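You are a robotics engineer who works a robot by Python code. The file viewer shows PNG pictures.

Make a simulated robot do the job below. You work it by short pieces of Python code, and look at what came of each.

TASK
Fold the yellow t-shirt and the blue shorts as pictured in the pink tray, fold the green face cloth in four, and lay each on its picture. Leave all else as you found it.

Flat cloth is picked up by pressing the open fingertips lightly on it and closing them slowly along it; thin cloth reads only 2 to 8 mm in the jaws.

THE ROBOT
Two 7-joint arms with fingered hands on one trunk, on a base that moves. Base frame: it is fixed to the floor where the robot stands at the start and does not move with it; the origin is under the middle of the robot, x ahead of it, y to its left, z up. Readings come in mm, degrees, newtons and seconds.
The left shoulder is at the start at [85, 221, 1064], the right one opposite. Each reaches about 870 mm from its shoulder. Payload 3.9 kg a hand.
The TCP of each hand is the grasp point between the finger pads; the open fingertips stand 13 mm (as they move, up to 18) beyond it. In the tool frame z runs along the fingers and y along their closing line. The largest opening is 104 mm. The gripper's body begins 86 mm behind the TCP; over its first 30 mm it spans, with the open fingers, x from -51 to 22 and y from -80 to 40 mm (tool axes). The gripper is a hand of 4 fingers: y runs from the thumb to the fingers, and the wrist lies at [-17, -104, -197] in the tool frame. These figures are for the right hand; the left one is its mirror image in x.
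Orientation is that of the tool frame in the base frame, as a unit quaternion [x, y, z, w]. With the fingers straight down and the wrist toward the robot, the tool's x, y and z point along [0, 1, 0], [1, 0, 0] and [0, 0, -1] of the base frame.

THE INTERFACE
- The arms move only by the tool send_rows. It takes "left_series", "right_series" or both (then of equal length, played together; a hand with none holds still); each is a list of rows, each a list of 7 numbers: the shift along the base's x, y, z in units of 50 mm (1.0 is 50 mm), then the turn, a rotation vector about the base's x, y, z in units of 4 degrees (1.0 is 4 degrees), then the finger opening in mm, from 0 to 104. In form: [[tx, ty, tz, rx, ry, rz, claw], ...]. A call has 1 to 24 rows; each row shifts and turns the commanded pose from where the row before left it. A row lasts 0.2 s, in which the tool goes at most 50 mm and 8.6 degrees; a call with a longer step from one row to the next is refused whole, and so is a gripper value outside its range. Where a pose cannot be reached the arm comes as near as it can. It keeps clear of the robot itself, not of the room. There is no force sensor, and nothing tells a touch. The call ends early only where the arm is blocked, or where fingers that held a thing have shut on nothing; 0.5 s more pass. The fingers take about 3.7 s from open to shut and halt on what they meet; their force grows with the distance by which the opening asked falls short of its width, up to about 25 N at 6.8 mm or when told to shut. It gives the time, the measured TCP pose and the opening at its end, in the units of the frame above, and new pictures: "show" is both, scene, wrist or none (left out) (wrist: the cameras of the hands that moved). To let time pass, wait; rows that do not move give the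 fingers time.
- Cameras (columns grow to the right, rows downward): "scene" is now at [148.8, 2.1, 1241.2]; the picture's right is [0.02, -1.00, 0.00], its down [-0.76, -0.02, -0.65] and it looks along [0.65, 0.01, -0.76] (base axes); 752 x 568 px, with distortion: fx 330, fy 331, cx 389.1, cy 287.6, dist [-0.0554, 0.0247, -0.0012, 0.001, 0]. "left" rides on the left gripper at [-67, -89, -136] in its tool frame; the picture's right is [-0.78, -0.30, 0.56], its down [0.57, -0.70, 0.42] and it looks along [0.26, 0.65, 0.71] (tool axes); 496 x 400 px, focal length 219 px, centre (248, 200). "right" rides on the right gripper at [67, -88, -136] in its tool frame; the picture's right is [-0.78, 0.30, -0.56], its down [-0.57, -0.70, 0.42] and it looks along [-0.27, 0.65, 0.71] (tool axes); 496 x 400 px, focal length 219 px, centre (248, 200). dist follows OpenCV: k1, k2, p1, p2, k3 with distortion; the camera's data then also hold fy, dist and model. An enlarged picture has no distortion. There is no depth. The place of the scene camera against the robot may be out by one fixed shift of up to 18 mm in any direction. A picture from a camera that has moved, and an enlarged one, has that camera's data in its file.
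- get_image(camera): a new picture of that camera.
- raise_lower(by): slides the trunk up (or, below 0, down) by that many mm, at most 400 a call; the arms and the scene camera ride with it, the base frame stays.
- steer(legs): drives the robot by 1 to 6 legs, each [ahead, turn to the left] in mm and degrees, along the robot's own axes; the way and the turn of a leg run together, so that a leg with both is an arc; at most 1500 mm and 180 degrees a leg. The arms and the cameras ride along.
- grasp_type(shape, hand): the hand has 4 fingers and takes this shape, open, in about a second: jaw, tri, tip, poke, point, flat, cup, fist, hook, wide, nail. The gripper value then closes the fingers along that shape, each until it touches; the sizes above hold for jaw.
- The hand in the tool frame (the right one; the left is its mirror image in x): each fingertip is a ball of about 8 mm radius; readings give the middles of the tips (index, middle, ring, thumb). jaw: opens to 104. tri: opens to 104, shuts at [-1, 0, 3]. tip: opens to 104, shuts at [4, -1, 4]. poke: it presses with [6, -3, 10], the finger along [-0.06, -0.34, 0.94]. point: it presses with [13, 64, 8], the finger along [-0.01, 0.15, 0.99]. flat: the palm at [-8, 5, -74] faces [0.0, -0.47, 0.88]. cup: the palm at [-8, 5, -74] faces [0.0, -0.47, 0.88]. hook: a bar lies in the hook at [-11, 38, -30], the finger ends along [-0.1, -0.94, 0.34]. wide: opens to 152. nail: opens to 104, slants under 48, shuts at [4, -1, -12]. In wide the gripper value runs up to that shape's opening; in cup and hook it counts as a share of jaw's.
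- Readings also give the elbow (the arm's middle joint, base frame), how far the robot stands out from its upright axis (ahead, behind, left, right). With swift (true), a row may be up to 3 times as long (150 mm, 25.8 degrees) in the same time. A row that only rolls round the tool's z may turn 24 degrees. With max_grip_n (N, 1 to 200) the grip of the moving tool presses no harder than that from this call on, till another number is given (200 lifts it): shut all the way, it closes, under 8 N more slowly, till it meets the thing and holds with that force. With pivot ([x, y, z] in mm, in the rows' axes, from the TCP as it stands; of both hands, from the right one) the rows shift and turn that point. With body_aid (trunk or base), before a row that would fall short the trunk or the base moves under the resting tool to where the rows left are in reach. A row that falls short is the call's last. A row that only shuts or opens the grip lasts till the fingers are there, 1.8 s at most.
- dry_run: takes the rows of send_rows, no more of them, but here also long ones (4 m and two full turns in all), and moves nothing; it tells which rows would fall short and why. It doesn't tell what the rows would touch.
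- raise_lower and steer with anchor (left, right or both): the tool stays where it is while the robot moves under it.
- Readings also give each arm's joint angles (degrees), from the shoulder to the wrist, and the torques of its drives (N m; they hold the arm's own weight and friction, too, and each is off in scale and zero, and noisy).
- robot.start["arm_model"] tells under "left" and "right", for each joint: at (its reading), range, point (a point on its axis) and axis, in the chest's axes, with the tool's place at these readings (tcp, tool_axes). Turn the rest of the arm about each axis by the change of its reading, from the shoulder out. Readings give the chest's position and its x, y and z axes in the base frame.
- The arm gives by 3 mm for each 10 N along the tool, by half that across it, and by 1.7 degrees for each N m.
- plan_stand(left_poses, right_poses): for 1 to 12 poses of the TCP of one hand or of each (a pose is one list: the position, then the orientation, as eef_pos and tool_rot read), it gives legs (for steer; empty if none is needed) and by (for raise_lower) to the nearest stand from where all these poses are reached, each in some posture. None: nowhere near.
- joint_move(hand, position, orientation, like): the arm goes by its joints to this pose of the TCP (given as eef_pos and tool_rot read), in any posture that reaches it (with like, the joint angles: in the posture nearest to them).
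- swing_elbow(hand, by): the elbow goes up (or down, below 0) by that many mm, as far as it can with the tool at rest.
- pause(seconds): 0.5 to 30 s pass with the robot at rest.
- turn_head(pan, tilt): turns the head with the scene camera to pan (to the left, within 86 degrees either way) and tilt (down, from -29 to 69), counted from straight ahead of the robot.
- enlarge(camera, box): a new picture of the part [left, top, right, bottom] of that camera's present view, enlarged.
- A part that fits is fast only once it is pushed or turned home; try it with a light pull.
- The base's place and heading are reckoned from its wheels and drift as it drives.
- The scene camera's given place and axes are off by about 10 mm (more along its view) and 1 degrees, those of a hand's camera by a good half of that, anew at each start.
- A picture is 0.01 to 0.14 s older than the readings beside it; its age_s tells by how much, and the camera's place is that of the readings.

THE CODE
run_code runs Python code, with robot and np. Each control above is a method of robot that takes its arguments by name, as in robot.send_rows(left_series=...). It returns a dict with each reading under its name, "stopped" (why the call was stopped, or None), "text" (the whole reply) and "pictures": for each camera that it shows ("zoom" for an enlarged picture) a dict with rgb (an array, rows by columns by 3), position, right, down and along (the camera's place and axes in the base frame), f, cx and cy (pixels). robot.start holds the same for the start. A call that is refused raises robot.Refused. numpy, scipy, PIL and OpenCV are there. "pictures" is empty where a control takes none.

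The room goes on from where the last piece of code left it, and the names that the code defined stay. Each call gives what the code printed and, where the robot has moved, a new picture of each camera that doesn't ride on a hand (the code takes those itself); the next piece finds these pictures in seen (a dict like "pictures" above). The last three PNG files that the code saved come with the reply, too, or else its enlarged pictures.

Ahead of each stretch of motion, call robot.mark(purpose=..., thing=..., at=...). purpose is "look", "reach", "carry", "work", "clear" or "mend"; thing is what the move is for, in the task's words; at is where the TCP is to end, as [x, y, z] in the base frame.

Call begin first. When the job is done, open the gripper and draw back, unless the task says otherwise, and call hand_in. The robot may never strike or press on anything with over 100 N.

Request:
begin()

```text
The code runs in /workdir/runs/start0.
time_s: 0.0
left_eef_pos: [559.5, 179.1, 976.4]
left_tool_rot: [0.705, 0.71, 0.003, -0.001]
left_finger_gap: 103.7
left_shape: jaw
left_fingertips: [[-12.5, 59.0, 3.1], [10.6, 59.1, 4.3], [34.9, 60.4, 0.6], [0.3, -59.7, 0.9]]
left_joint angles: [45.6, 53.3, -23.6, 125.5, 49.3, -102.7, 54.4]
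left_joint torques: [14.48, 7.06, 5.85, 1.64, -1.53, 0.4, -0.09]
left_elbow: [276.0, 419.1, 969.0]
right_eef_pos: [513.4, -318.8, 940.7]
right_tool_rot: [0.709, 0.705, -0.002, 0.002]
right_finger_gap: 103.7
right_shape: jaw
right_fingertips: [[12.8, 59.7, 3.2], [-11.0, 58.8, 4.0], [-34.6, 57.9, 0.4], [-0.3, -60.2, 1.1]]
right_joint angles: [15.4, 59.1, 4.7, 131.7, 53.4, -96.4, 36.5]
right_joint torques: [9.47, 11.28, 6.7, 2.8, -1.14, 0.45, 0.14]
right_elbow: [160.9, -468.0, 927.0]
trunk travel left (down, up): [-511.0, 429.0]
robot x, y, heading: [-0.6, -1.1, -0.1]
stands out: [640.0, 240.0, 490.0, 550.0]
chest position: [0.2, -0.1, 1057.9]
chest axes: [[1.0, 0.0, -0.0002], [0.0, 1.0, 0.0], [0.0002, 0.0, 1.0]]
head pan, tilt: [1.2, 49.8]
at 0 s; pictures: scene
```

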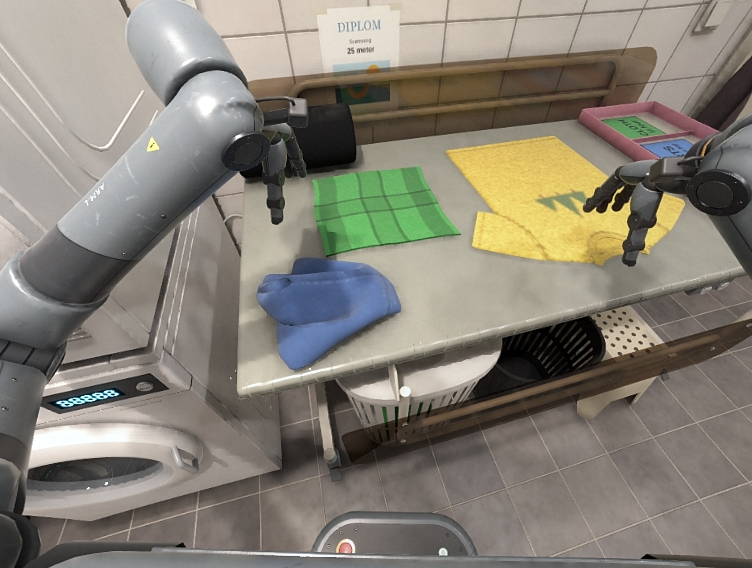

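```python
import os, json
from PIL import Image
print(robot.start.keys())
print(robot.start["arm_model"])
p=robot.start['pictures']['scene']
print({k:v for k,v in p.items() if k!='rgb'})
r=robot.enlarge(camera='scene', box=[560,80,752,224])
print(r['text'])
Image.fromarray(r['pictures']['zoom']['rgb']).save('a.png')
r=robot.enlarge(camera='scene', box=[230,230,430,380])
Image.fromarray(r['pictures']['zoom']['rgb']).save('b.png')
r=robot.enlarge(camera='scene', box=[430,110,700,290])
Image.fromarray(r['pictures']['zoom']['rgb']).save('c.png')
```

```text
dict_keys(['stopped', 'text', 'time_s', 'left_eef_pos', 'left_tool_rot', 'left_finger_gap', 'left_shape', 'left_fingertips', 'left_joint angles', 'left_joint torques', 'left_elbow', 'right_eef_pos', 'right_tool_rot', 'right_finger_gap', 'right_shape', 'right_fingertips', 'right_joint angles', 'right_joint torques', 'right_elbow', 'trunk travel left (down, up)', 'robot x, y, heading', 'stands out', 'chest position', 'chest axes', 'head pan, tilt', 'pictures', 'arm_model'])
{'left': {'at': [45.6, 53.32, -23.62, 125.5, 49.26, -102.73, 54.39], 'range': [[-66.0, 170.0], [-23.0, 147.0], [-147.0, 147.0], [2.0, 144.0], [-164.0, 164.0], [-115.0, 115.0], [-172.0, 172.0]], 'point': [[69.8, 153.6, 0.1], [84.5, 221.3, 6.0], [134.6, 284.6, -25.7], [275.5, 418.9, -88.6], [338.9, 342.3, -34.9], [453.6, 194.4, 115.0], [486.9, 194.8, 71.2]], 'axis': [[0.0, -0.9554, -0.2955], [0.6996, -0.2111, 0.6827], [-0.5771, -0.7303, 0.3655], [0.1059, -0.5107, -0.8532], [-0.3243, 0.7934, -0.5151], [-0.6431, -0.5842, -0.495], [-0.6052, -0.0083, 0.796]], 'slides': [False, False, False, False, False, False, False], 'tcp': [559.0, 179.3, -81.2], 'tool_axes': [[-0.0069, 1.0, 0.0051], [1.0, 0.0069, 0.0043], [0.0043, 0.0051, -1.0]]}, 'right': {'at': [15.44, 59.08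, 4.74, 131.67, 53.38, -96.39, 36.49], 'range': [[-66.0, 170.0], [-23.0, 147.0], [-147.0, 147.0], [2.0, 144.0], [-164.0, 164.0], [-115.0, 115.0], [-172.0, 172.0]], 'point': [[69.8, -153.5, 0.1], [75.3, -222.8, 0.8], [92.5, -296.5, -41.5], [160.8, -467.5, -130.7], [246.6, -421.2, -73.5], [408.8, -333.6, 79.9], [441.9, -334.1, 35.9]], 'axis': [[0.0, -0.9553, 0.2956], [-0.9639, -0.0787, -0.2545], [0.1982, -0.85, -0.4881], [-0.2569, -0.5256, 0.811], [0.5748, 0.5915, 0.5654], [0.4704, -0.8042, 0.3632], [0.6014, -0.0091, -0.7989]], 'slides': [False, False, False, False, False, False, False], 'tcp': [513.3, -318.8, -116.8], 'tool_axes': [[0.0059, 1.0, -0.0069], [1.0, -0.0059, -0.0004], [-0.0005, -0.0069, -1.0]]}}
{'position': array([ 148.8,    2.1, 1241.2]), 'right': array([ 0.0216, -0.9998,  0.    ]), 'down': array([-0.7634, -0.0165, -0.6458]), 'along': array([ 0.6456,  0.014 , -0.7635]), 'f': 330.0, 'cx': 389.1, 'cy': 287.6, 'fy': 331.0, 'dist': array([-0.0554,  0.0247, -0.0012,  0.001 ,  0.    ]), 'model': 'radial', 'age_s': 0.032}
3.77 times; it has an f, cx and cy of its own
at 0 s; pictures: a.png, b.png, c.png
```

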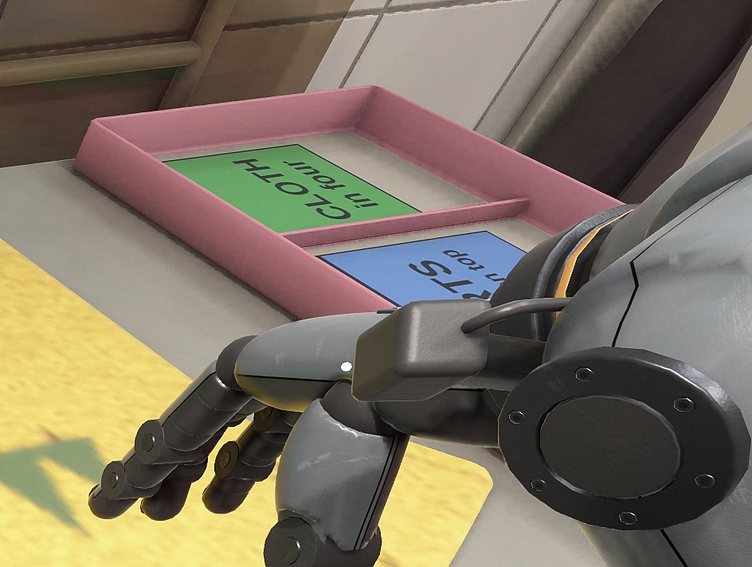

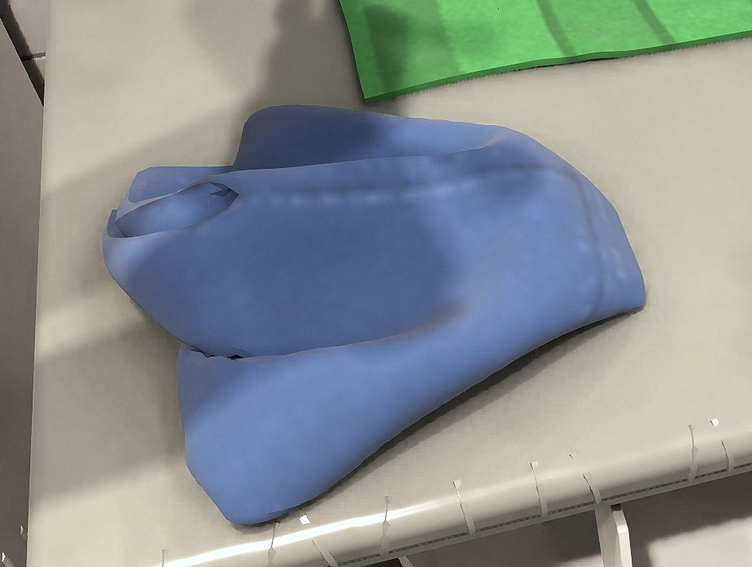

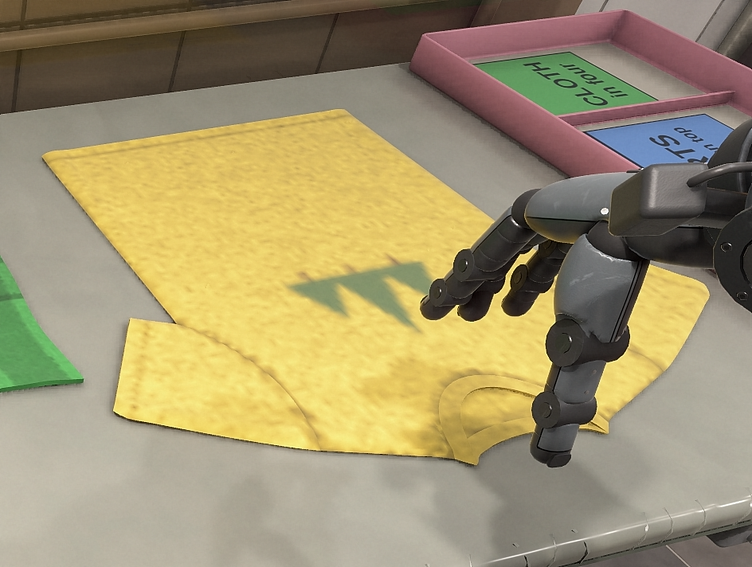

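```python
for c in ['left','right']:
    r=robot.get_image(camera=c)
    p=r['pictures'][c]
    print({k:v for k,v in p.items() if k!='rgb'})
    Image.fromarray(p['rgb']).resize((992,800),Image.LANCZOS).save(c+'.png')
```

```text
{'position': array([ 470.3,  110.2, 1112.4]), 'right': array([-0.2879, -0.7755, -0.5619]), 'down': array([-0.7025,  0.5698, -0.4264]), 'along': array([ 0.6509,  0.2719, -0.7088]), 'f': 219.2, 'cx': 248.0, 'cy': 200.0, 'age_s': 0.042}
{'position': array([ 425.5, -250.2, 1075.5]), 'right': array([ 0.2908, -0.773 ,  0.5638]), 'down': array([-0.7044, -0.5718, -0.4206]), 'along': array([ 0.6476, -0.2748, -0.7108]), 'f': 219.2, 'cx': 248.0, 'cy': 200.0, 'age_s': 0.036}
at 0 s; pictures: left.png, right.png
```

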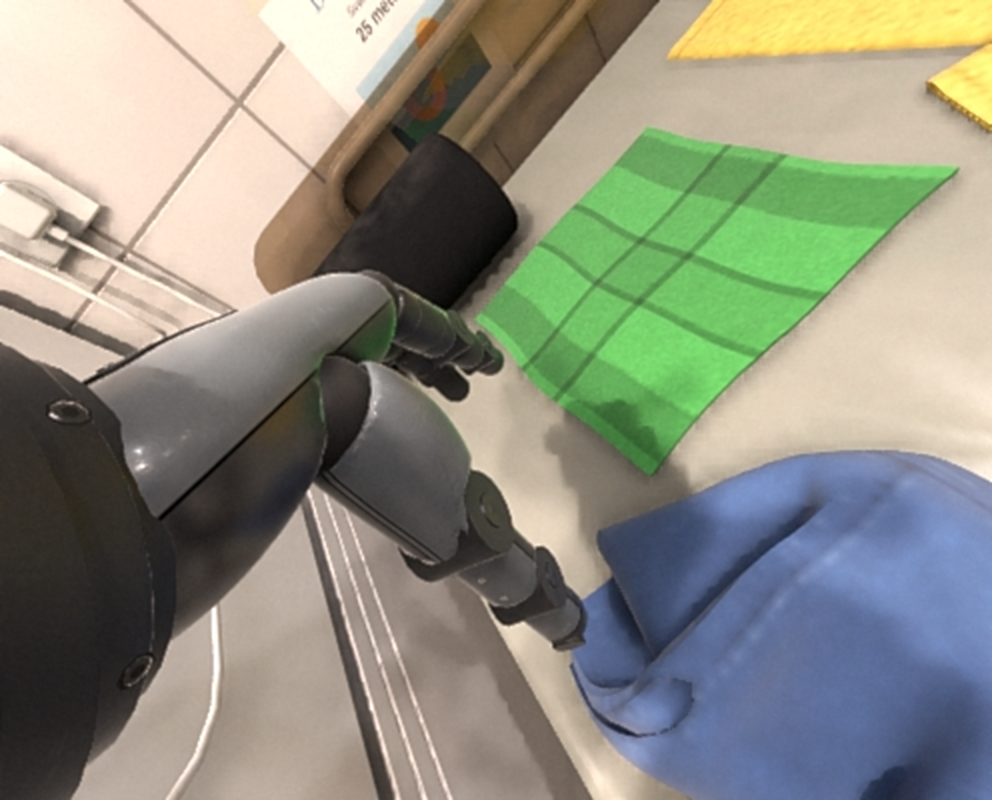

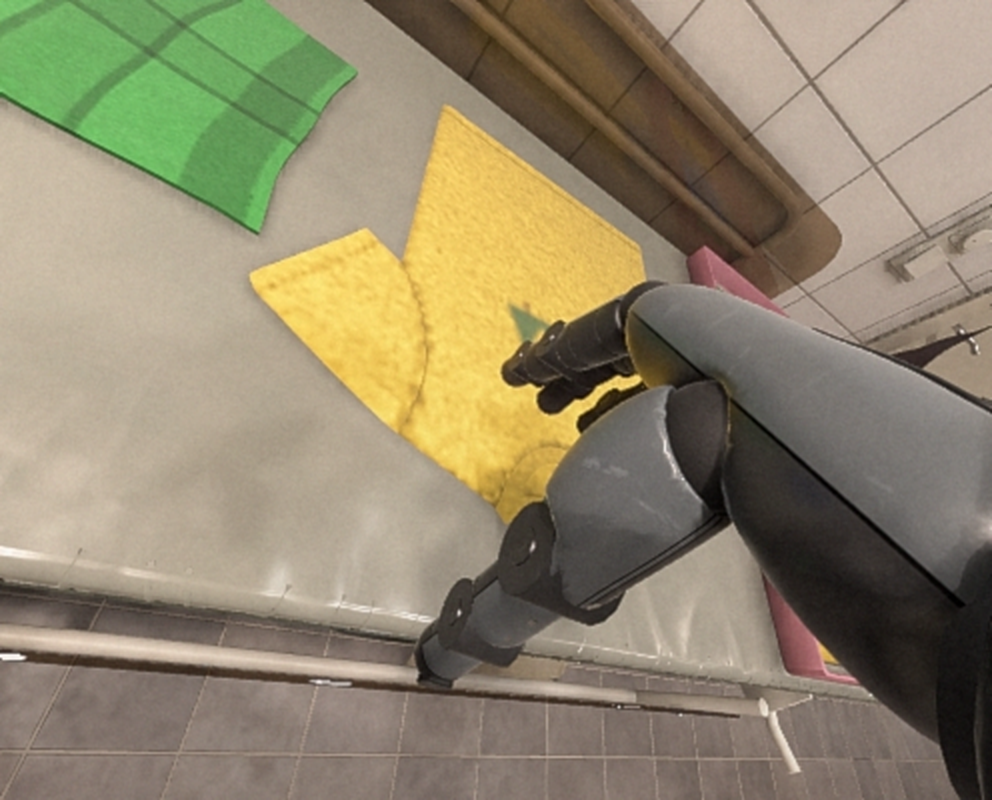

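```python
import cv2
from scipy.spatial.transform import Rotation as Rot
def ray(p,u,v):
    fx=p['f']; fy=p.get('fy',fx)
    if 'dist' in p and p['dist'] is not None:
        K=np.array([[fx,0,p['cx']],[0,fy,p['cy']],[0,0,1.]])
        x,y=cv2.undistortPointsIter(np.array([[[u,v]]],float),K,np.array(p['dist'],float),None,None,(cv2.TERM_CRITERIA_COUNT|cv2.TERM_CRITERIA_EPS,50,1e-9))[0,0]
    else:
        x,y=(u-p['cx'])/fx,(v-p['cy'])/fy
    d=np.array(p['right'])*x+np.array(p['down'])*y+np.array(p['along'])
    return np.array(p['position'],float),d/np.linalg.norm(d)
def onz(p,u,v,z):
    o,d=ray(p,u,v); return o+d*(z-o[2])/d[2]
def tri(obs):
    A=np.zeros((3,3));b=np.zeros(3);rs=[]
    for p,u,v in obs:
        o,d=ray(p,u,v);M=np.eye(3)-np.outer(d,d);A+=M;b+=M@o;rs.append((o,M))
    X=np.linalg.solve(A,b)
    return X,[round(float(np.linalg.norm(M@(X-o))),1) for o,M in rs]
def proj(p,X):
    X=np.asarray(X,float);D=X-np.array(p['position'])
    z=D@np.array(p['along']);x=D@np.array(p['right'])/z;y=D@np.array(p['down'])/z
    if 'dist' in p and p['dist'] is not None:
        k1,k2,p1,p2,k3=p['dist'];r2=x*x+y*y;c=1+k1*r2+k2*r2**2+k3*r2**3
        x,y=x*c+2*p1*x*y+p2*(r2+2*x*x),y*c+p1*(r2+2*y*y)+2*p2*x*y
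    return np.stack([p['f']*x+p['cx'],p.get('fy',p['f'])*y+p['cy']],-1),z
def ortho(p,z,x0,x1,y0,y1,s=1.0,grid=50,name=None):
    # top view: up=+x, left=+y
    xs=np.arange(x1,x0,-1/s);ys=np.arange(y1,y0,-1/s)
    X,Y=np.meshgrid(xs,ys,indexing='ij')
    uv,zz=proj(p,np.stack([X,Y,np.full_like(X,z)],-1))
    uv[zz<=0]=-100
    im=cv2.remap(p['rgb'],uv[...,0].astype(np.float32),uv[...,1].astype(np.float32),cv2.INTER_CUBIC)
    if grid:
        ov=im.copy()
        for x in np.arange(np.ceil(x0/grid)*grid,x1,grid):
            r=int((x1-x)*s);cv2.line(ov,(0,r),(im.shape[1],r),(255,255,255),1)
        for y in np.arange(np.ceil(y0/grid)*grid,y1,grid):
            c=int((y1-y)*s);cv2.line(ov,(c,0),(c,im.shape[0]),(255,255,255),1)
        im=cv2.addWeighted(im,0.75,ov,0.25,0)
        for x in np.arange(np.ceil(x0/grid)*grid,x1,grid):
            r=int((x1-x)*s);cv2.putText(im,str(int(x)),(2,r-2),0,0.4,(255,0,0),1)
        for y in np.arange(np.ceil(y0/grid)*grid,y1,grid):
            c=int((y1-y)*s);cv2.putText(im,str(int(y)),(c+2,12),0,0.4,(255,0,0),1)
    if name: Image.fromarray(im).save(name)
    return im
S0=robot.get_image(camera='scene')['pictures']['scene']
L0=robot.get_image(camera='left')['pictures']['left']
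R0=robot.get_image(camera='right')['pictures']['right']
np.set_printoptions(precision=1,suppress=True)
print(tri([(S0,459.5,235),(L0,958/2,169/2),(R0,260/2,234/2)]))
print(tri([(S0,421,167),(L0,647/2,128/2),(R0,357/2,73/2)]))
print(tri([(S0,325,256),(L0,652/2,475/2)]))
print(tri([(S0,446,151),(L0,668/2,57/2),(R0,446/2,104/2)]))
print(tri([(S0,477,212),(L0,927/2,84/2),(R0,367/2,229/2)]))
print(tri([(S0,472,245),(R0,249/2,276/2)]))
print(tri([(S0,554,136),(R0,640/2,246/2)]))
```

```text
(array([ 675.3, -133.4,  795.8]), [4.2, 5.7, 1.5])
(array([946.3, -60.7, 797. ]), [8.2, 6.9, 2.0])
(array([614.1, 140.4, 783.7]), [1.2, 1.2])
(array([1034. , -138.2,  797.8]), [8.5, 5.2, 3.3])
(array([ 752.6, -181.6,  797.4]), [4.9, 5.3, 0.4])
(array([ 634.7, -151.4,  798.8]), [1.2, 1.2])
(array([1176.6, -495.4,  780.4]), [9.0, 9.0])
at 0 s; pictures: none, as the robot has not moved
```

```python
ortho(S0,792,300,1400,-1200,450,s=0.7,grid=100,name='o.png');
```

```text
at 0 s; pictures: o.png
```

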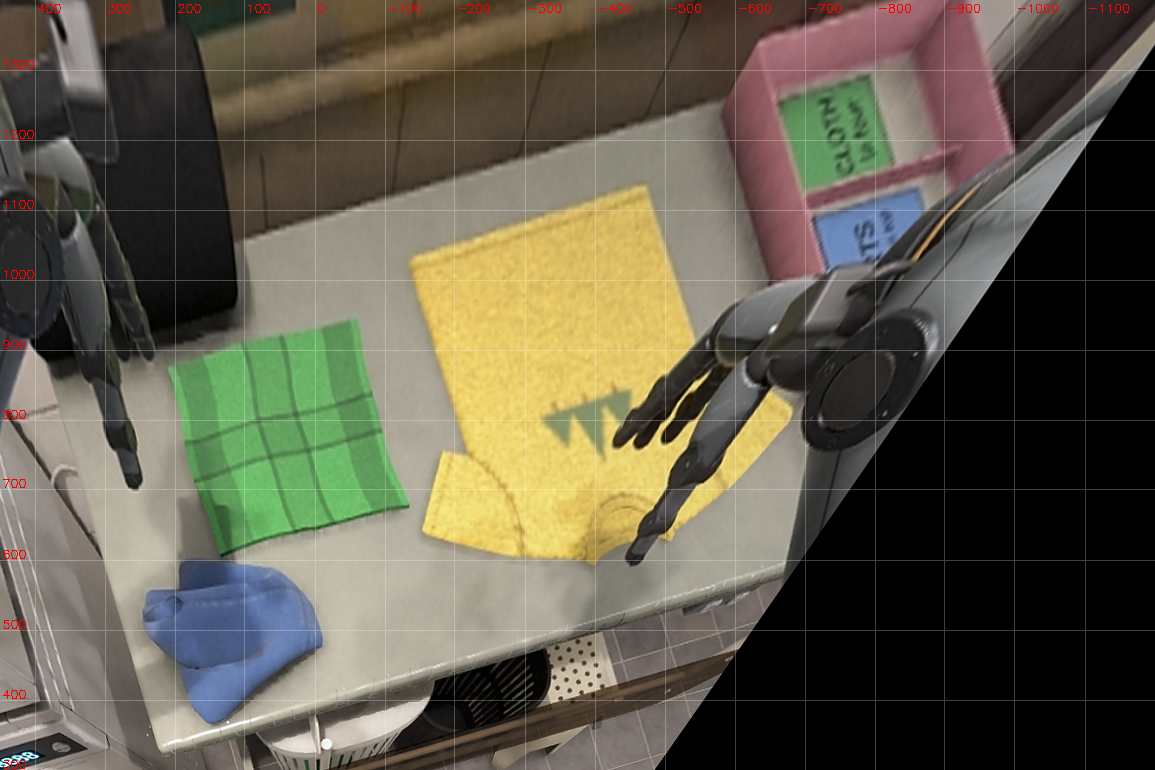

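```python
robot.mark(purpose="look", thing="pink tray", at=[513,-319,941])
r=robot.turn_head(pan=-50, tilt=50)
S1=r['pictures']['scene']
print({k:v for k,v in S1.items() if k!='rgb'})
```

```text
{'position': array([ 113.5,  -75.3, 1240.9]), 'right': array([-0.8, -0.6,  0. ]), 'down': array([-0.5,  0.6, -0.6]), 'along': array([ 0.4, -0.5, -0.8]), 'f': 330.0, 'cx': 389.1, 'cy': 287.6, 'fy': 331.0, 'dist': array([-0.1,  0. , -0. ,  0. ,  0. ]), 'model': 'radial', 'age_s': 0.035}
at 2 s; pictures: scene
```

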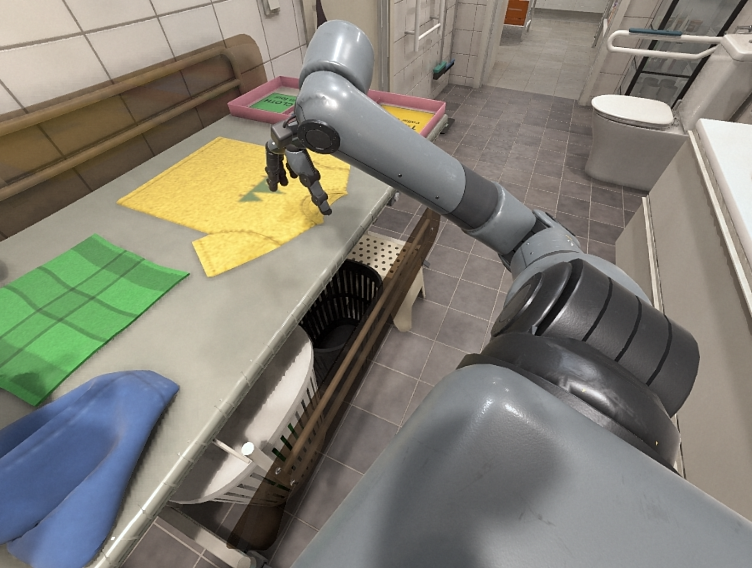

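```python
r=robot.enlarge(camera='scene', box=[350,70,470,160])
Image.fromarray(r['pictures']['zoom']['rgb']).save('a.png')
ortho(S1,0,-900,1200,-2000,500,s=0.45,grid=200,name='o.png');
Image.fromarray(S1['rgb']).resize((1504,1136),Image.LANCZOS).save('b.png')
```

```text
at 2 s; pictures: a.png, o.png, b.png
```

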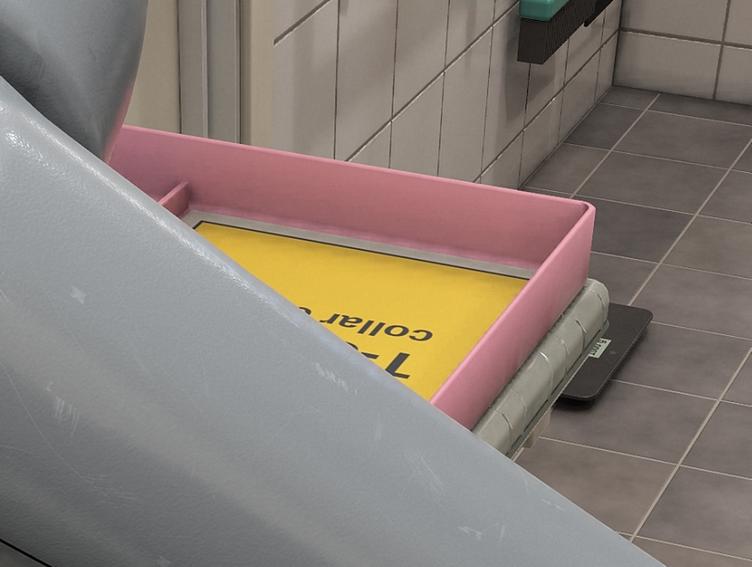

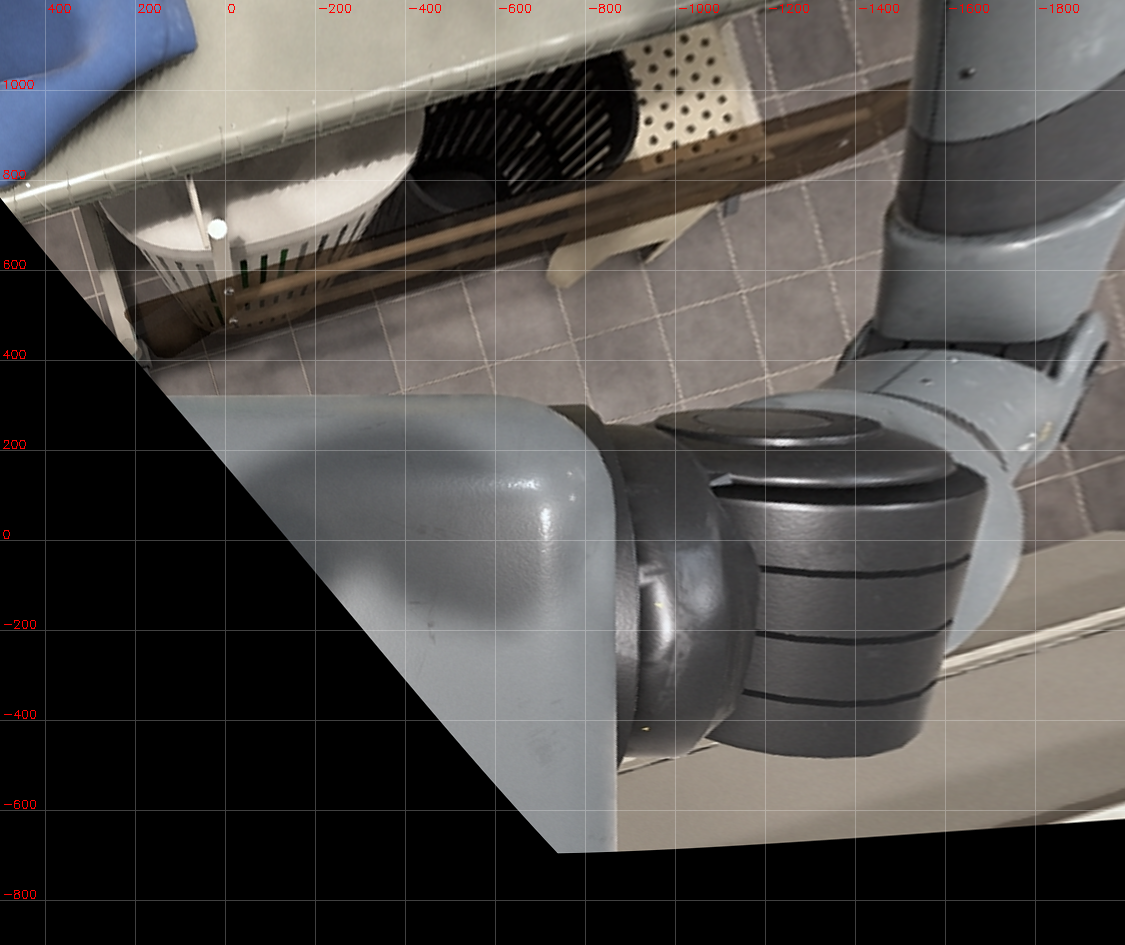

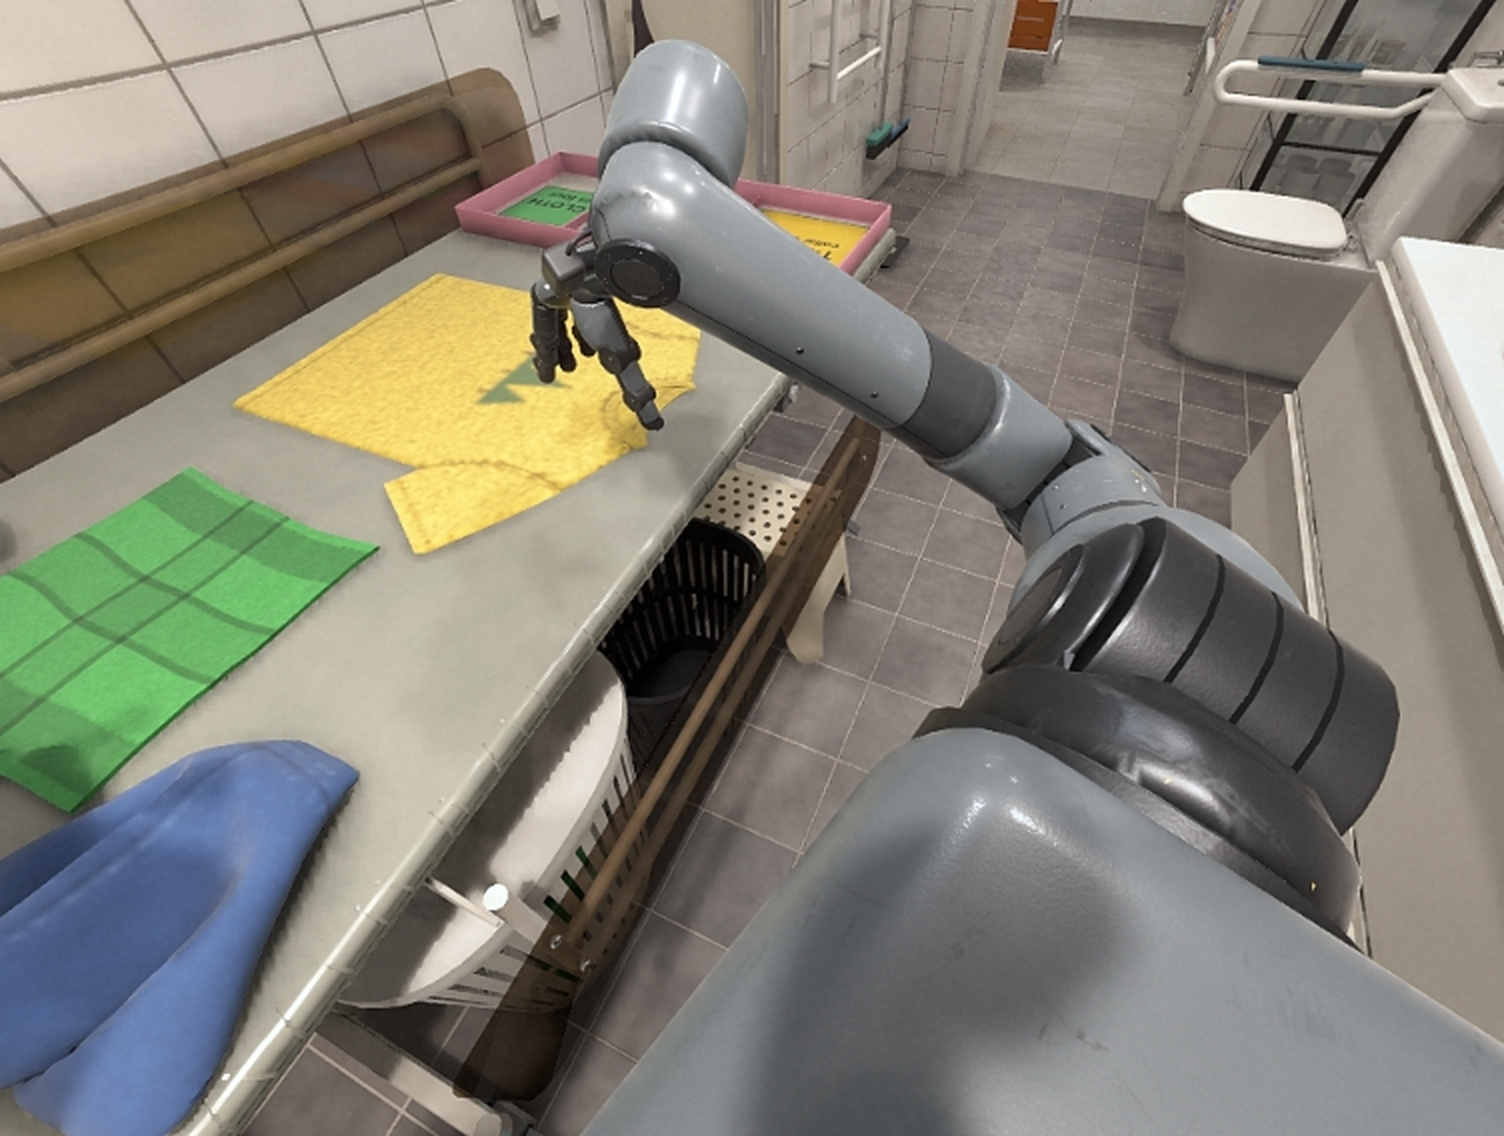

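```python
th=np.radians(16.9); n=np.array([np.cos(th),np.sin(th),0]); t=np.array([-np.sin(th),np.cos(th),0])
def nt(X): return np.array([X@n,X@t,X[2]])
print('pole',[ (nt(a),b) for a,b in [tri([(S0,405,392),(S1,247.5,449)])]])
print('pole2', [ (nt(a),b) for a,b in [tri([(S0,404,437),(S1,557/2,942/2)])]])
for uv in [(616,243),(616,268)]: print('tub floor',nt(onz(S1,*uv,0)))
for z in [500,600,700,800,900]: print('tub top',z,nt(onz(S1,690,131,z)),nt(onz(S1,750,280,z)), 'line',nt(onz(S1,644,198,z-300)),nt(onz(S1,680,470,z-300)))
print('stool foot',nt(onz(S1,403,330,0)), nt(onz(S0,585,417,0)))
print('wheel',nt(onz(S0,335,478,0)))
for z in [300,400,500,600,700]: print('rail',z,nt(onz(S0,410,437,z)),nt(onz(S0,752,325,z)),nt(onz(S0,355,462,z)),nt(onz(R0,10/2,640/2,z)),nt(onz(R0,760/2,708/2,z)))
for uv in [(238,395),(500,335),(745,275)]: print('edge',nt(onz(S0,*uv,785)))
for uv in [(110,568),(300,322),(446,108)]: print('edge1',nt(onz(S1,*uv,785)))
print('tray', nt(onz(S1,228,102,845)),nt(onz(S1,280,76,845)),nt(onz(S1,445,102,845)),nt(onz(S1,230,114,795)))
for z in [200,300,400]: print('base',z,onz(S0,395,512,z),onz(S0,318,545,z),onz(S0,470,545,z))
r=robot.enlarge(camera='scene', box=[400,150,752,420])
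```

```text
pole [(array([ 402. , -147.9,  568.2]), [2.0, 2.0])]
pole2 [(array([ 338.1, -134.6,  509. ]), [9.4, 9.4])]
tub floor [ -554.4 -1870.2     0. ]
tub floor [ -550.1 -1657.2     0. ]
tub top 500 [ -668. -2233.   500.] [ -676.1 -1140.    500. ] line [ -605.2 -2049.2   200. ] [-606.  -608.7  200. ]
tub top 600 [ -566.1 -1945.7   600. ] [ -573.1 -1000.3   600. ] line [ -538.7 -1862.5   300. ] [-539.5 -560.3  300. ]
tub top 700 [ -464.3 -1658.5   700. ] [-470.2 -860.6  700. ] line [ -472.2 -1675.7   400. ] [-472.9 -512.   400. ]
tub top 800 [ -362.4 -1371.3   800. ] [-367.2 -720.9  800. ] line [ -405.8 -1488.9   500. ] [-406.4 -463.6  500. ]
tub top 900 [ -260.5 -1084.1   900. ] [-264.3 -581.2  900. ] line [ -339.3 -1302.1   600. ] [-339.8 -415.2  600. ]
stool foot [ 343.9 -862.5    0. ] [ 341.7 -861.9    0. ]
wheel [398.9  76.    0. ]
rail 300 [ 381.8 -167.1  300. ] [  400.7 -1429.6   300. ] [360.4  -9.4 300. ] [ 344.5 -226.9  300. ] [  313.1 -1744.8   300. ]
rail 400 [ 356.4 -153.8  400. ] [  373.3 -1282.1   400. ] [337.3 -12.8 400. ] [ 343.2 -244.5  400. ] [  315.8 -1566.6   400. ]
rail 500 [ 331.  -140.4  500. ] [  345.9 -1134.6   500. ] [314.2 -16.2 500. ] [ 341.9 -262.   500. ] [  318.6 -1388.5   500. ]
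rail 600 [ 305.7 -127.   600. ] [ 318.6 -987.1  600. ] [291.1 -19.6 600. ] [ 340.6 -279.6  600. ] [  321.3 -1210.3   600. ]
rail 700 [ 280.3 -113.6  700. ] [ 291.2 -839.6  700. ] [268.  -22.9 700. ] [ 339.3 -297.1  700. ] [  324.1 -1032.1   700. ]
edge [378.6 118.8 785. ]
edge [ 369.  -291.6  785. ]
edge [ 359.1 -812.5  785. ]
edge1 [358.6  21.6 785. ]
edge1 [ 344.7 -329.9  785. ]
edge1 [  373.  -1264.2   785. ]
tray [ 971.1 -901.3  845. ] [  958.7 -1156.    845. ] [  351.1 -1154.    845. ] [1006.5 -924.8  795. ]
base 200 [248.5 -11.  200. ] [172.2 183.6 200. ] [ 180.9 -201.7  200. ]
base 300 [238.9  -9.7 300. ] [170.  166.1 300. ] [ 177.8 -182.1  300. ]
base 400 [229.3  -8.5 400. ] [167.7 148.7 400. ] [ 174.7 -162.6  400. ]
at 2 s; pictures: 013_zoom.png
```

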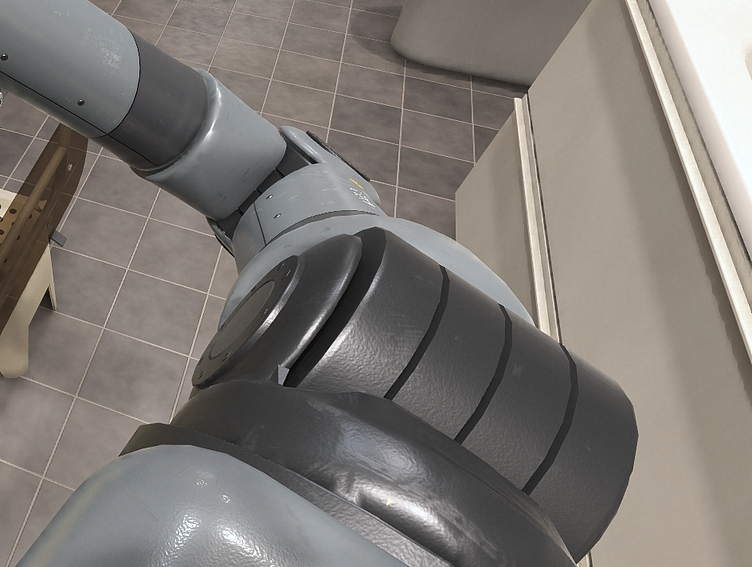

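```python
Z1=robot.enlarge(camera='scene', box=[350,70,470,160])['pictures']['zoom']
for uv in [(200,221),(536,278),(430,400)]: print('yellow',nt(onz(Z1,*uv,797)))
for uv in [(592,205),(125,126)]: print('rim',nt(onz(Z1,*uv,845)))
print('base of tray',nt(onz(Z1,588,280,795)))
for uv in [(603,120),(636,116),(664,133)]: print('green',nt(onz(S0,*uv,797)))
for uv in [(643,144),(682,138)]: print('blue',nt(onz(S0,*uv,797)))
for nm,uv in dict(hemL=(446,151),hemR=(554,136),slvLo=(472,245),slvLi=(477,212),pitL=(494,213),colL=(601,266),slvRi=(684,200)).items(): print(nm,nt(onz(S0,*uv,795)))
for nm,uv in dict(FL=(313,180),FR=(421,167),NR=(459.5,235),NL=(325,256)).items(): print(nm,nt(onz(S0,*uv,795)))
AM=robot.start['arm_model']
def fk(hand,q,full=False):
    m=AM[hand];R=np.eye(3);T=np.zeros(3);pts=[];axs=[]
    for i in range(7):
        a=R@np.array(m['axis'][i]);p=R@np.array(m['point'][i])+T
        pts.append(p);axs.append(a)
        Ri=Rot.from_rotvec(a/np.linalg.norm(a)*np.radians(q[i]-m['at'][i])).as_matrix()
        R=Ri@R;T=Ri@(T-p)+p
    P=R@np.array(m['tcp'])+T;M=R@np.array(m['tool_axes']).T
    return (P,M,pts,axs) if full else (P,M)
from scipy.optimize import least_squares
def ik(hand,P,M,q0=None,reg=0.02):
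    m=AM[hand];rg=np.array(m['range']);q0=np.array(m['at']) if q0 is None else np.array(q0,float)
    def f(q):
        p,r=fk(hand,q)
        return np.r_[p-P,np.degrees(Rot.from_matrix(r@M.T).as_rotvec())*3,(q-q0)*reg]
    s=least_squares(f,np.clip(q0,rg[:,0]+2.1,rg[:,1]-2.1),bounds=(rg[:,0]+2,rg[:,1]-2))
    e=f(s.x)
    return s.x,np.linalg.norm(e[:3]),np.linalg.norm(e[3:6])/3
D0=np.array([[0,1,0],[1,0,0],[0,0,-1.]]).T
def ori(yaw=0,roll=0,pitch=0):
    # yaw about the vertical; roll about tool y (closing line); pitch about tool x
    return Rot.from_euler('z',yaw,degrees=True).as_matrix()@D0@Rot.from_euler('y',roll,degrees=True).as_matrix()@Rot.from_euler('x',pitch,degrees=True).as_matrix()
for x in [350,450,600,750,800,830,860]:
    print(x,[ (yaw,round(ik('right',np.array([x,-150,800-1058.]),ori(yaw))[1])) for yaw in [-90,-45,0,45,90,135]])
```

```text
yellow [  572.5 -1174.6   797. ]
yellow [  381.7 -1176.6   797. ]
yellow [  385.7 -1025.3   797. ]
rim [  350.7 -1152.7   845. ]
rim [  606.4 -1155.9   845. ]
base of tray [  357.3 -1189.8   795. ]
green [ 995.8 -994.1  797. ]
green [  994.3 -1122.9   797. ]
green [  869.9 -1114.3   797. ]
blue [ 828.7 -997.7  797. ]
blue [  828.8 -1140.2   797. ]
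hemL [ 937.4 -426.7  795. ]
hemR [ 941.  -774.7  795. ]
slvLo [ 568.5 -332.2  795. ]
slvLi [ 663.8 -388.9  795. ]
pitL [ 650.7 -423.8  795. ]
colL [ 448.6 -546.9  795. ]
slvRi [ 577.6 -886.   795. ]
FL [891.  -55.6 795. ]
FR [ 875.7 -332.1  795. ]
NR [ 603.1 -320.3  795. ]
NL [616.5 -45.3 795. ]
350 [(-90, 25), (-45, 36), (0, 16), (45, 32), (90, 5), (135, 0)]
450 [(-90, 8), (-45, 0), (0, 0), (45, 0), (90, 0), (135, 0)]
600 [(-90, 4), (-45, 0), (0, 0), (45, 0), (90, 0), (135, 0)]
750 [(-90, 10), (-45, 0), (0, 0), (45, 0), (90, 14), (135, 40)]
800 [(-90, 29), (-45, 0), (0, 0), (45, 4), (90, 34), (135, 59)]
830 [(-90, 41), (-45, 12), (0, 0), (45, 17), (90, 46), (135, 71)]
860 [(-90, 54), (-45, 26), (0, 14), (45, 31), (90, 59), (135, 83)]
at 2 s; pictures: 014_zoom.png
```

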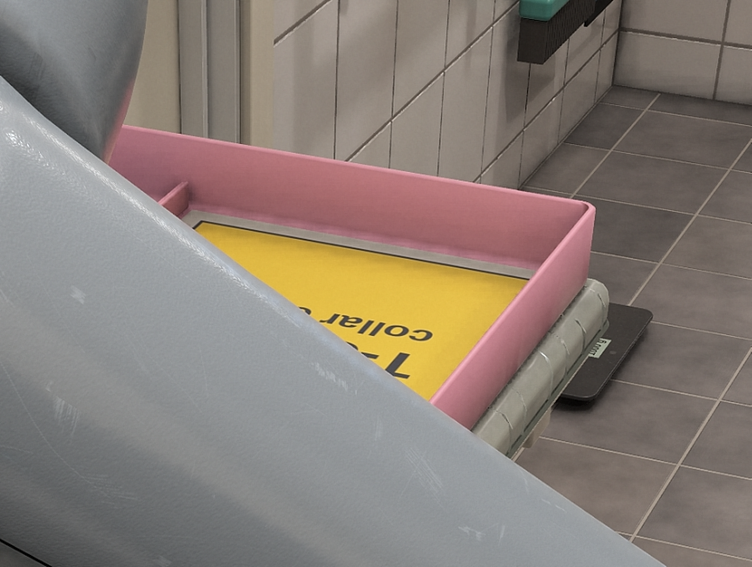

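```python
robot.mark(purpose="reach", thing="yellow t-shirt", at=[778,-740,941])
robot.turn_head(pan=0, tilt=55)
r=robot.steer(legs=[[20,-72.5],[600,0],[0,89.5]])
print(r['text'])
S2=r['pictures']['scene']
```

```text
time_s: 5.8
left_eef_pos: [570.5, 144.0, 976.3]
left_tool_rot: [0.727, 0.687, 0.003, -0.001]
left_finger_gap: 103.7
left_shape: jaw
left_fingertips: [[-12.5, 59.0, 3.1], [10.6, 59.1, 4.3], [34.9, 60.4, 0.6], [0.3, -59.7, 0.9]]
left_joint angles: [45.6, 53.3, -23.6, 125.5, 49.3, -102.7, 54.4]
left_joint torques: [14.81, 7.18, 5.72, 1.72, -1.55, 0.41, -0.1]
left_elbow: [301.9, 401.0, 968.9]
right_eef_pos: [494.1, -350.1, 940.7]
right_tool_rot: [0.731, 0.683, -0.002, 0.002]
right_finger_gap: 103.7
right_shape: jaw
right_fingertips: [[12.8, 59.7, 3.2], [-11.0, 58.8, 4.0], [-34.6, 57.9, 0.4], [-0.3, -60.2, 1.1]]
right_joint angles: [15.4, 59.1, 4.7, 131.7, 53.4, -96.4, 36.5]
right_joint torques: [9.44, 11.32, 6.64, 2.86, -1.12, 0.43, 0.15]
right_elbow: [132.9, -477.1, 927.1]
trunk travel left (down, up): [-511.0, 429.0]
robot x, y, heading: [4.4, -2.5, -3.8]
stands out: [640.0, 240.0, 490.0, 550.0]
chest position: [1.2, -0.2, 1057.9]
chest axes: [[0.9981, -0.0621, -0.0002], [0.0621, 0.9981, 0.0], [0.0002, -0.0001, 1.0]]
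head pan, tilt: [0.0, 55.1]
stopped in leg 1: the robot was blocked (the scanner: something stands in an arm's way); the commanded pose is now the measured one
at 6 s; pictures: scene
```

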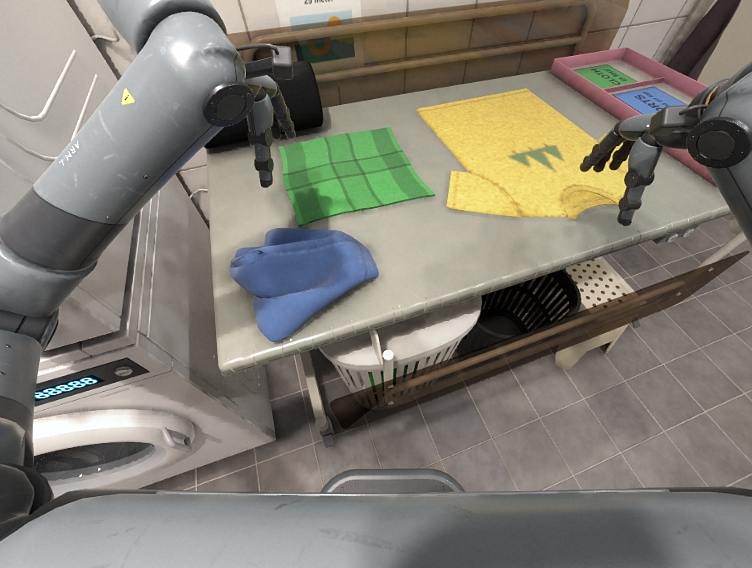

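```python
print('floor corner',nt(onz(S0,281,468,0)),nt(onz(S2,275,440,0)))
for z in [800,850,900]: print('washer top corner',z,nt(onz(S0,192,386,z)),nt(onz(S0,45,392,z)), nt(onz(S0,160,352,z)))
print('elbow',nt(np.array(r['left_elbow'])),nt(np.array(r['right_elbow'])))
Image.fromarray(S2['rgb']).resize((1504,1136),Image.LANCZOS).save('b.png')
Z=robot.enlarge(camera='scene', box=[560,40,752,170])['pictures']['zoom']
Image.fromarray(Z['rgb']).save('a.png')
print(nt(onz(Z,*(0,0),797)))
```

```text
floor corner [477.3 249.6   0. ] [472.2 249.6   0. ]
washer top corner 800 [401.6 178.  800. ] [447.1 381.  800. ] [472.6 232.1 800. ]
washer top corner 850 [372.3 153.2 850. ] [412.7 333.1 850. ] [435.2 201.1 850. ]
washer top corner 900 [343.  128.3 900. ] [378.2 285.3 900. ] [397.9 170.1 900. ]
elbow [405.4 295.9 968.9] [ -11.5 -495.1  927.1]
[ 1271.8 -1141.6   797. ]
at 6 s; pictures: b.png, a.png
```

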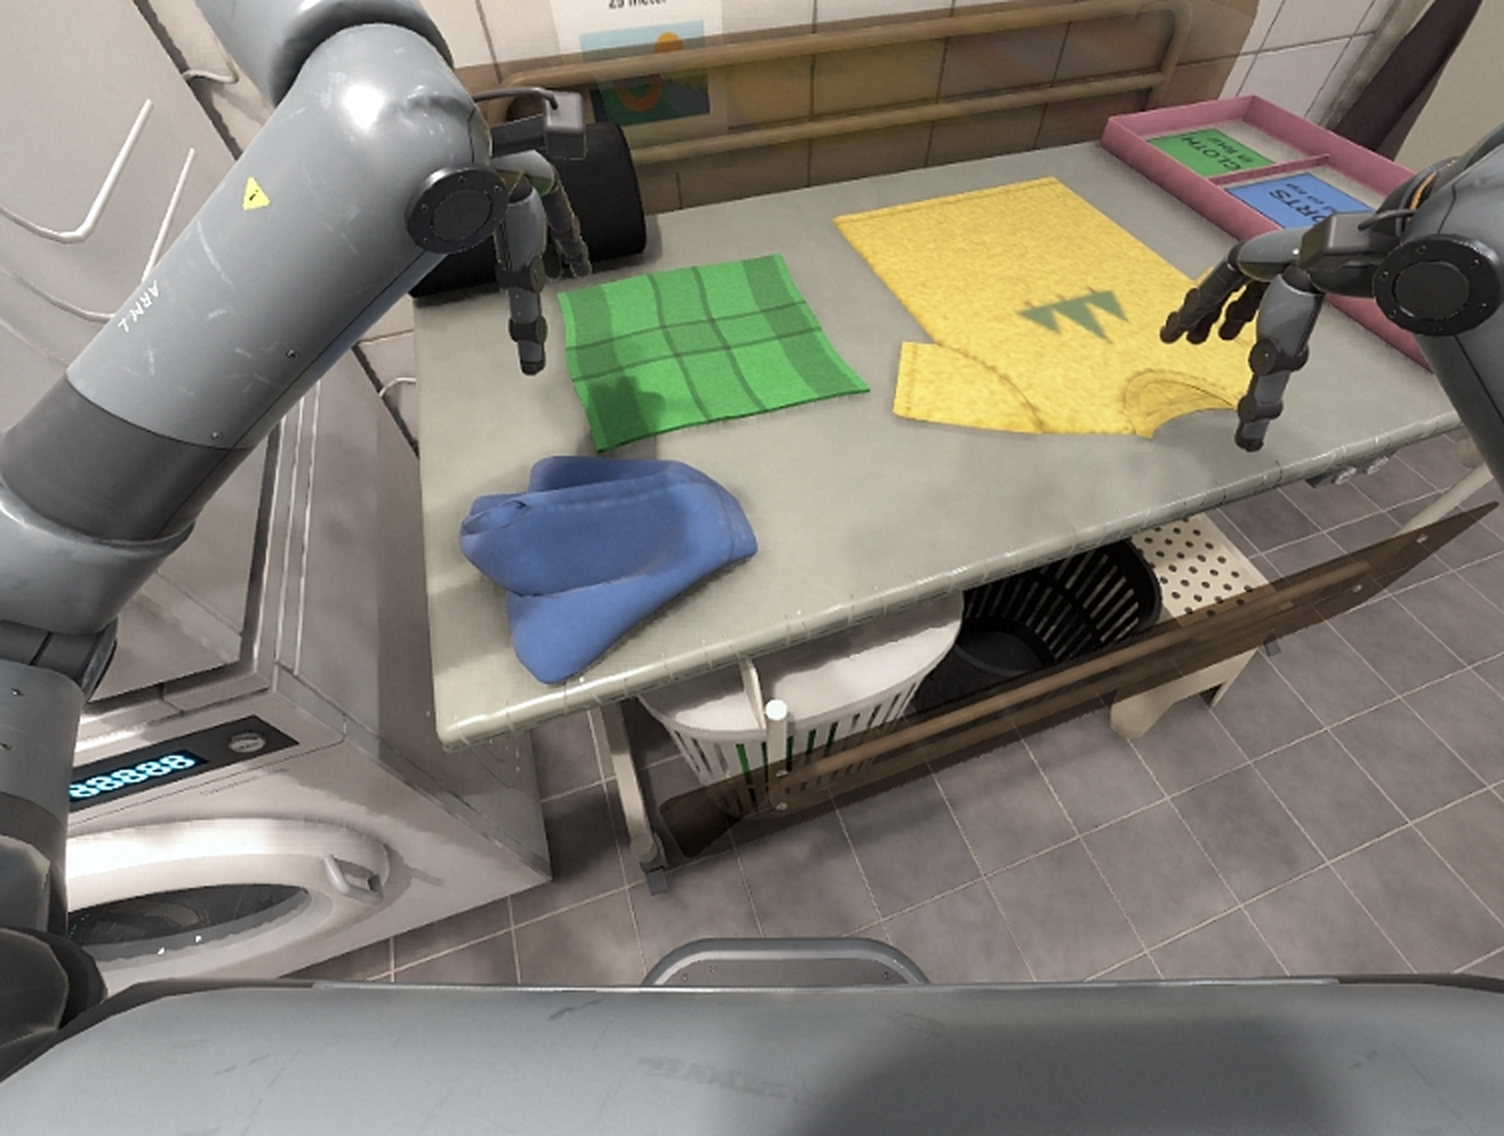

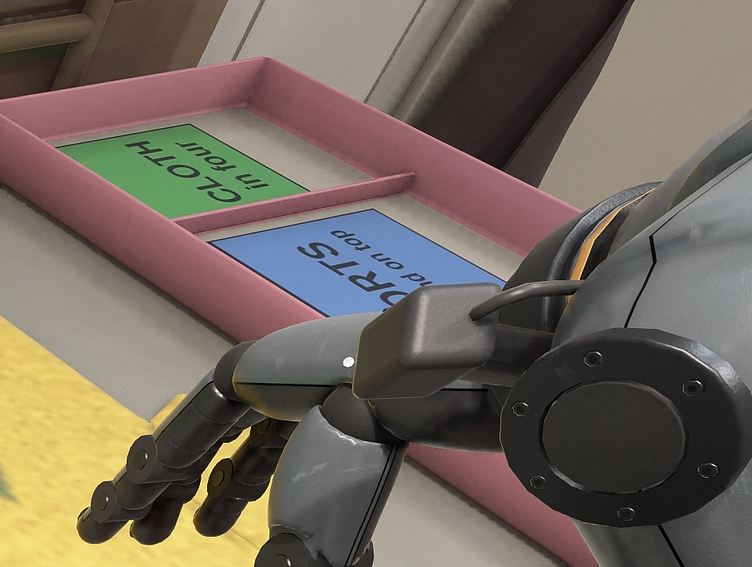

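```python
q=np.array(r['left_joint angles']) if 'left_joint angles' in r else np.array(AM['left']['at'])
P,M=fk('left',q)
rg=np.array(AM['left']['range'])
for dz in [0,-30,-60,-90,-120,-150]:
    def f(x):
        p,m,pts,_=fk('left',x,True)
        return np.r_[p-P,np.degrees(Rot.from_matrix(m@M.T).as_rotvec())*3,pts[3][2]-(-88.6+dz)]
    s=least_squares(f,q,bounds=(rg[:,0],rg[:,1]))
    e=fk('left',s.x,True)[2][3]
    print(dz,s.x,e,np.hypot(*e[:2]),s.cost.round(1))
for z in [400,500,600]: print(nt(onz(R0,2,331,z)),nt(onz(R0,200,346,z)),nt(onz(R0,340,358,z)))
```

```text
0 [  45.6   53.3  -23.6  125.5   49.3 -102.7   54.4] [275.5 418.9 -88.6] 501.36914316350845 0.0
-30 [  43.4   45.3  -19.6  124.6   43.  -107.9   49.6] [ 282.9  393.3 -118.6] 484.42016036798276 0.0
-60 [  41.9   35.7  -15.6  123.2   34.6 -113.2   43. ] [ 289.6  357.1 -148.6] 459.8032803488208 0.0
-90 [  39.5   26.6  -11.8  123.    25.  -115.    35.4] [ 287.6  321.  -176.3] 430.99088139177064 23.2
-120 [  37.2   14.8   -7.8  122.8   11.5 -115.    24.6] [ 280.5  268.9 -203.2] 388.537599503871 140.6
-150 [  35.8    2.6   -4.6  123.2   -2.6 -115.    13.8] [ 269.3  212.  -218.1] 342.73098484314403 464.5
[ 324.9 -249.1  400. ] [ 315.2 -665.4  400. ] [  296.7 -1270.2   400. ]
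[ 326.3 -266.   500. ] [ 318.1 -620.6  500. ] [  302.3 -1135.9   500. ]
[ 327.7 -282.8  600. ] [ 320.9 -575.9  600. ] [  307.8 -1001.6   600. ]
at 6 s; pictures: none, as the robot has not moved
```

```python
def simlegs(pose,legs):
    x,y,h=pose;out=[]
    for d,a in legs:
        for k in range(40):
            h+=a/80;x+=d/40*np.cos(np.radians(h));y+=d/40*np.sin(np.radians(h));h+=a/80
            out.append((x,y,h))
    return np.array(out)
def chk(legs,pose=(3.5,-3.7,-20.7)):
    o=simlegs(pose,legs);c=np.cos(np.radians(o[:,2]));s=np.sin(np.radians(o[:,2]))
    def W(p): return np.stack([o[:,0]+c*p[0]-s*p[1],o[:,1]+s*p[0]+c*p[1]],1)
    e=W((276,419));d=np.hypot(np.maximum(470-e[:,0],0),np.maximum(250-e[:,1],0))-60
    print('end',o[-1],'dryer clear',d[0].round(),d.min().round(),'right elbow n',(W((161,-468))[:,0].min()-70).round(),'max n',o[:,0].max().round())
chk([[-90,0],[0,-35],[330,-30],[330,0],[0,86]])
chk([[-100,-8],[60,-32],[620,-20],[0,80.7]])
chk([[-100,-8],[0,-42],[670,-19],[0,89.7]])
chk([[-100,-5],[0,-47],[665,-12],[0,84.7]])
```

```text
end [  51.9 -608.9    0.3] dryer clear 2.0 2.0 right elbow n -497.0 max n 52.0
end [ 158.7 -585.8    0. ] dryer clear 2.0 2.0 right elbow n -445.0 max n 159.0
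end [  26.2 -619.2    0. ] dryer clear 2.0 2.0 right elbow n -546.0 max n 26.0
end [  41.7 -615.2   -0. ] dryer clear 2.0 2.0 right elbow n -557.0 max n 42.0
at 6 s; pictures: none, as the robot has not moved
```

```python
chk([[-100,0],[0,-50],[660,-19],[0,89.7]])
robot.mark(purpose="reach", thing="yellow t-shirt", at=[778,-740,941])
r=robot.steer(legs=[[-100,0],[0,-50],[655,-18.5],[0,89.2]])
print(r['text'])
S3=r['pictures']['scene']
```

```text
end [  21.8 -615.7    0. ] dryer clear 3.0 3.0 right elbow n -549.0 max n 22.0
time_s: 16.6
left_eef_pos: [661.9, -225.7, 976.8]
left_tool_rot: [0.587, 0.81, 0.003, -0.001]
left_finger_gap: 103.7
left_shape: jaw
left_fingertips: [[-12.5, 59.0, 3.1], [10.6, 59.1, 4.3], [34.9, 60.4, 0.6], [0.3, -59.7, 0.9]]
left_joint angles: [45.7, 53.3, -23.6, 125.4, 49.3, -102.8, 54.4]
left_joint torques: [14.06, 7.47, 5.75, 1.17, -1.51, 0.44, -0.12]
left_elbow: [318.8, -84.2, 968.9]
right_eef_pos: [769.8, -714.0, 941.0]
right_tool_rot: [0.592, 0.806, -0.002, 0.003]
right_finger_gap: 103.7
right_shape: jaw
right_fingertips: [[12.8, 59.7, 3.2], [-11.0, 58.8, 4.0], [-34.3, 59.6, -0.4], [-0.3, -60.2, 1.1]]
right_joint angles: [15.5, 59.1, 4.7, 131.7, 53.4, -96.4, 36.5]
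right_joint torques: [9.68, 10.87, 6.53, 2.89, -1.15, 0.45, 0.17]
right_elbow: [479.0, -963.0, 926.9]
trunk travel left (down, up): [-511.0, 429.0]
robot x, y, heading: [180.4, -565.1, 17.5]
stands out: [640.0, 240.0, 490.0, 550.0]
chest position: [183.6, -566.6, 1057.9]
chest axes: [[0.9527, 0.304, -0.0001], [-0.304, 0.9527, -0.0001], [0.0, 0.0001, 1.0]]
head pan, tilt: [0.0, 55.1]
at 17 s; pictures: scene
```

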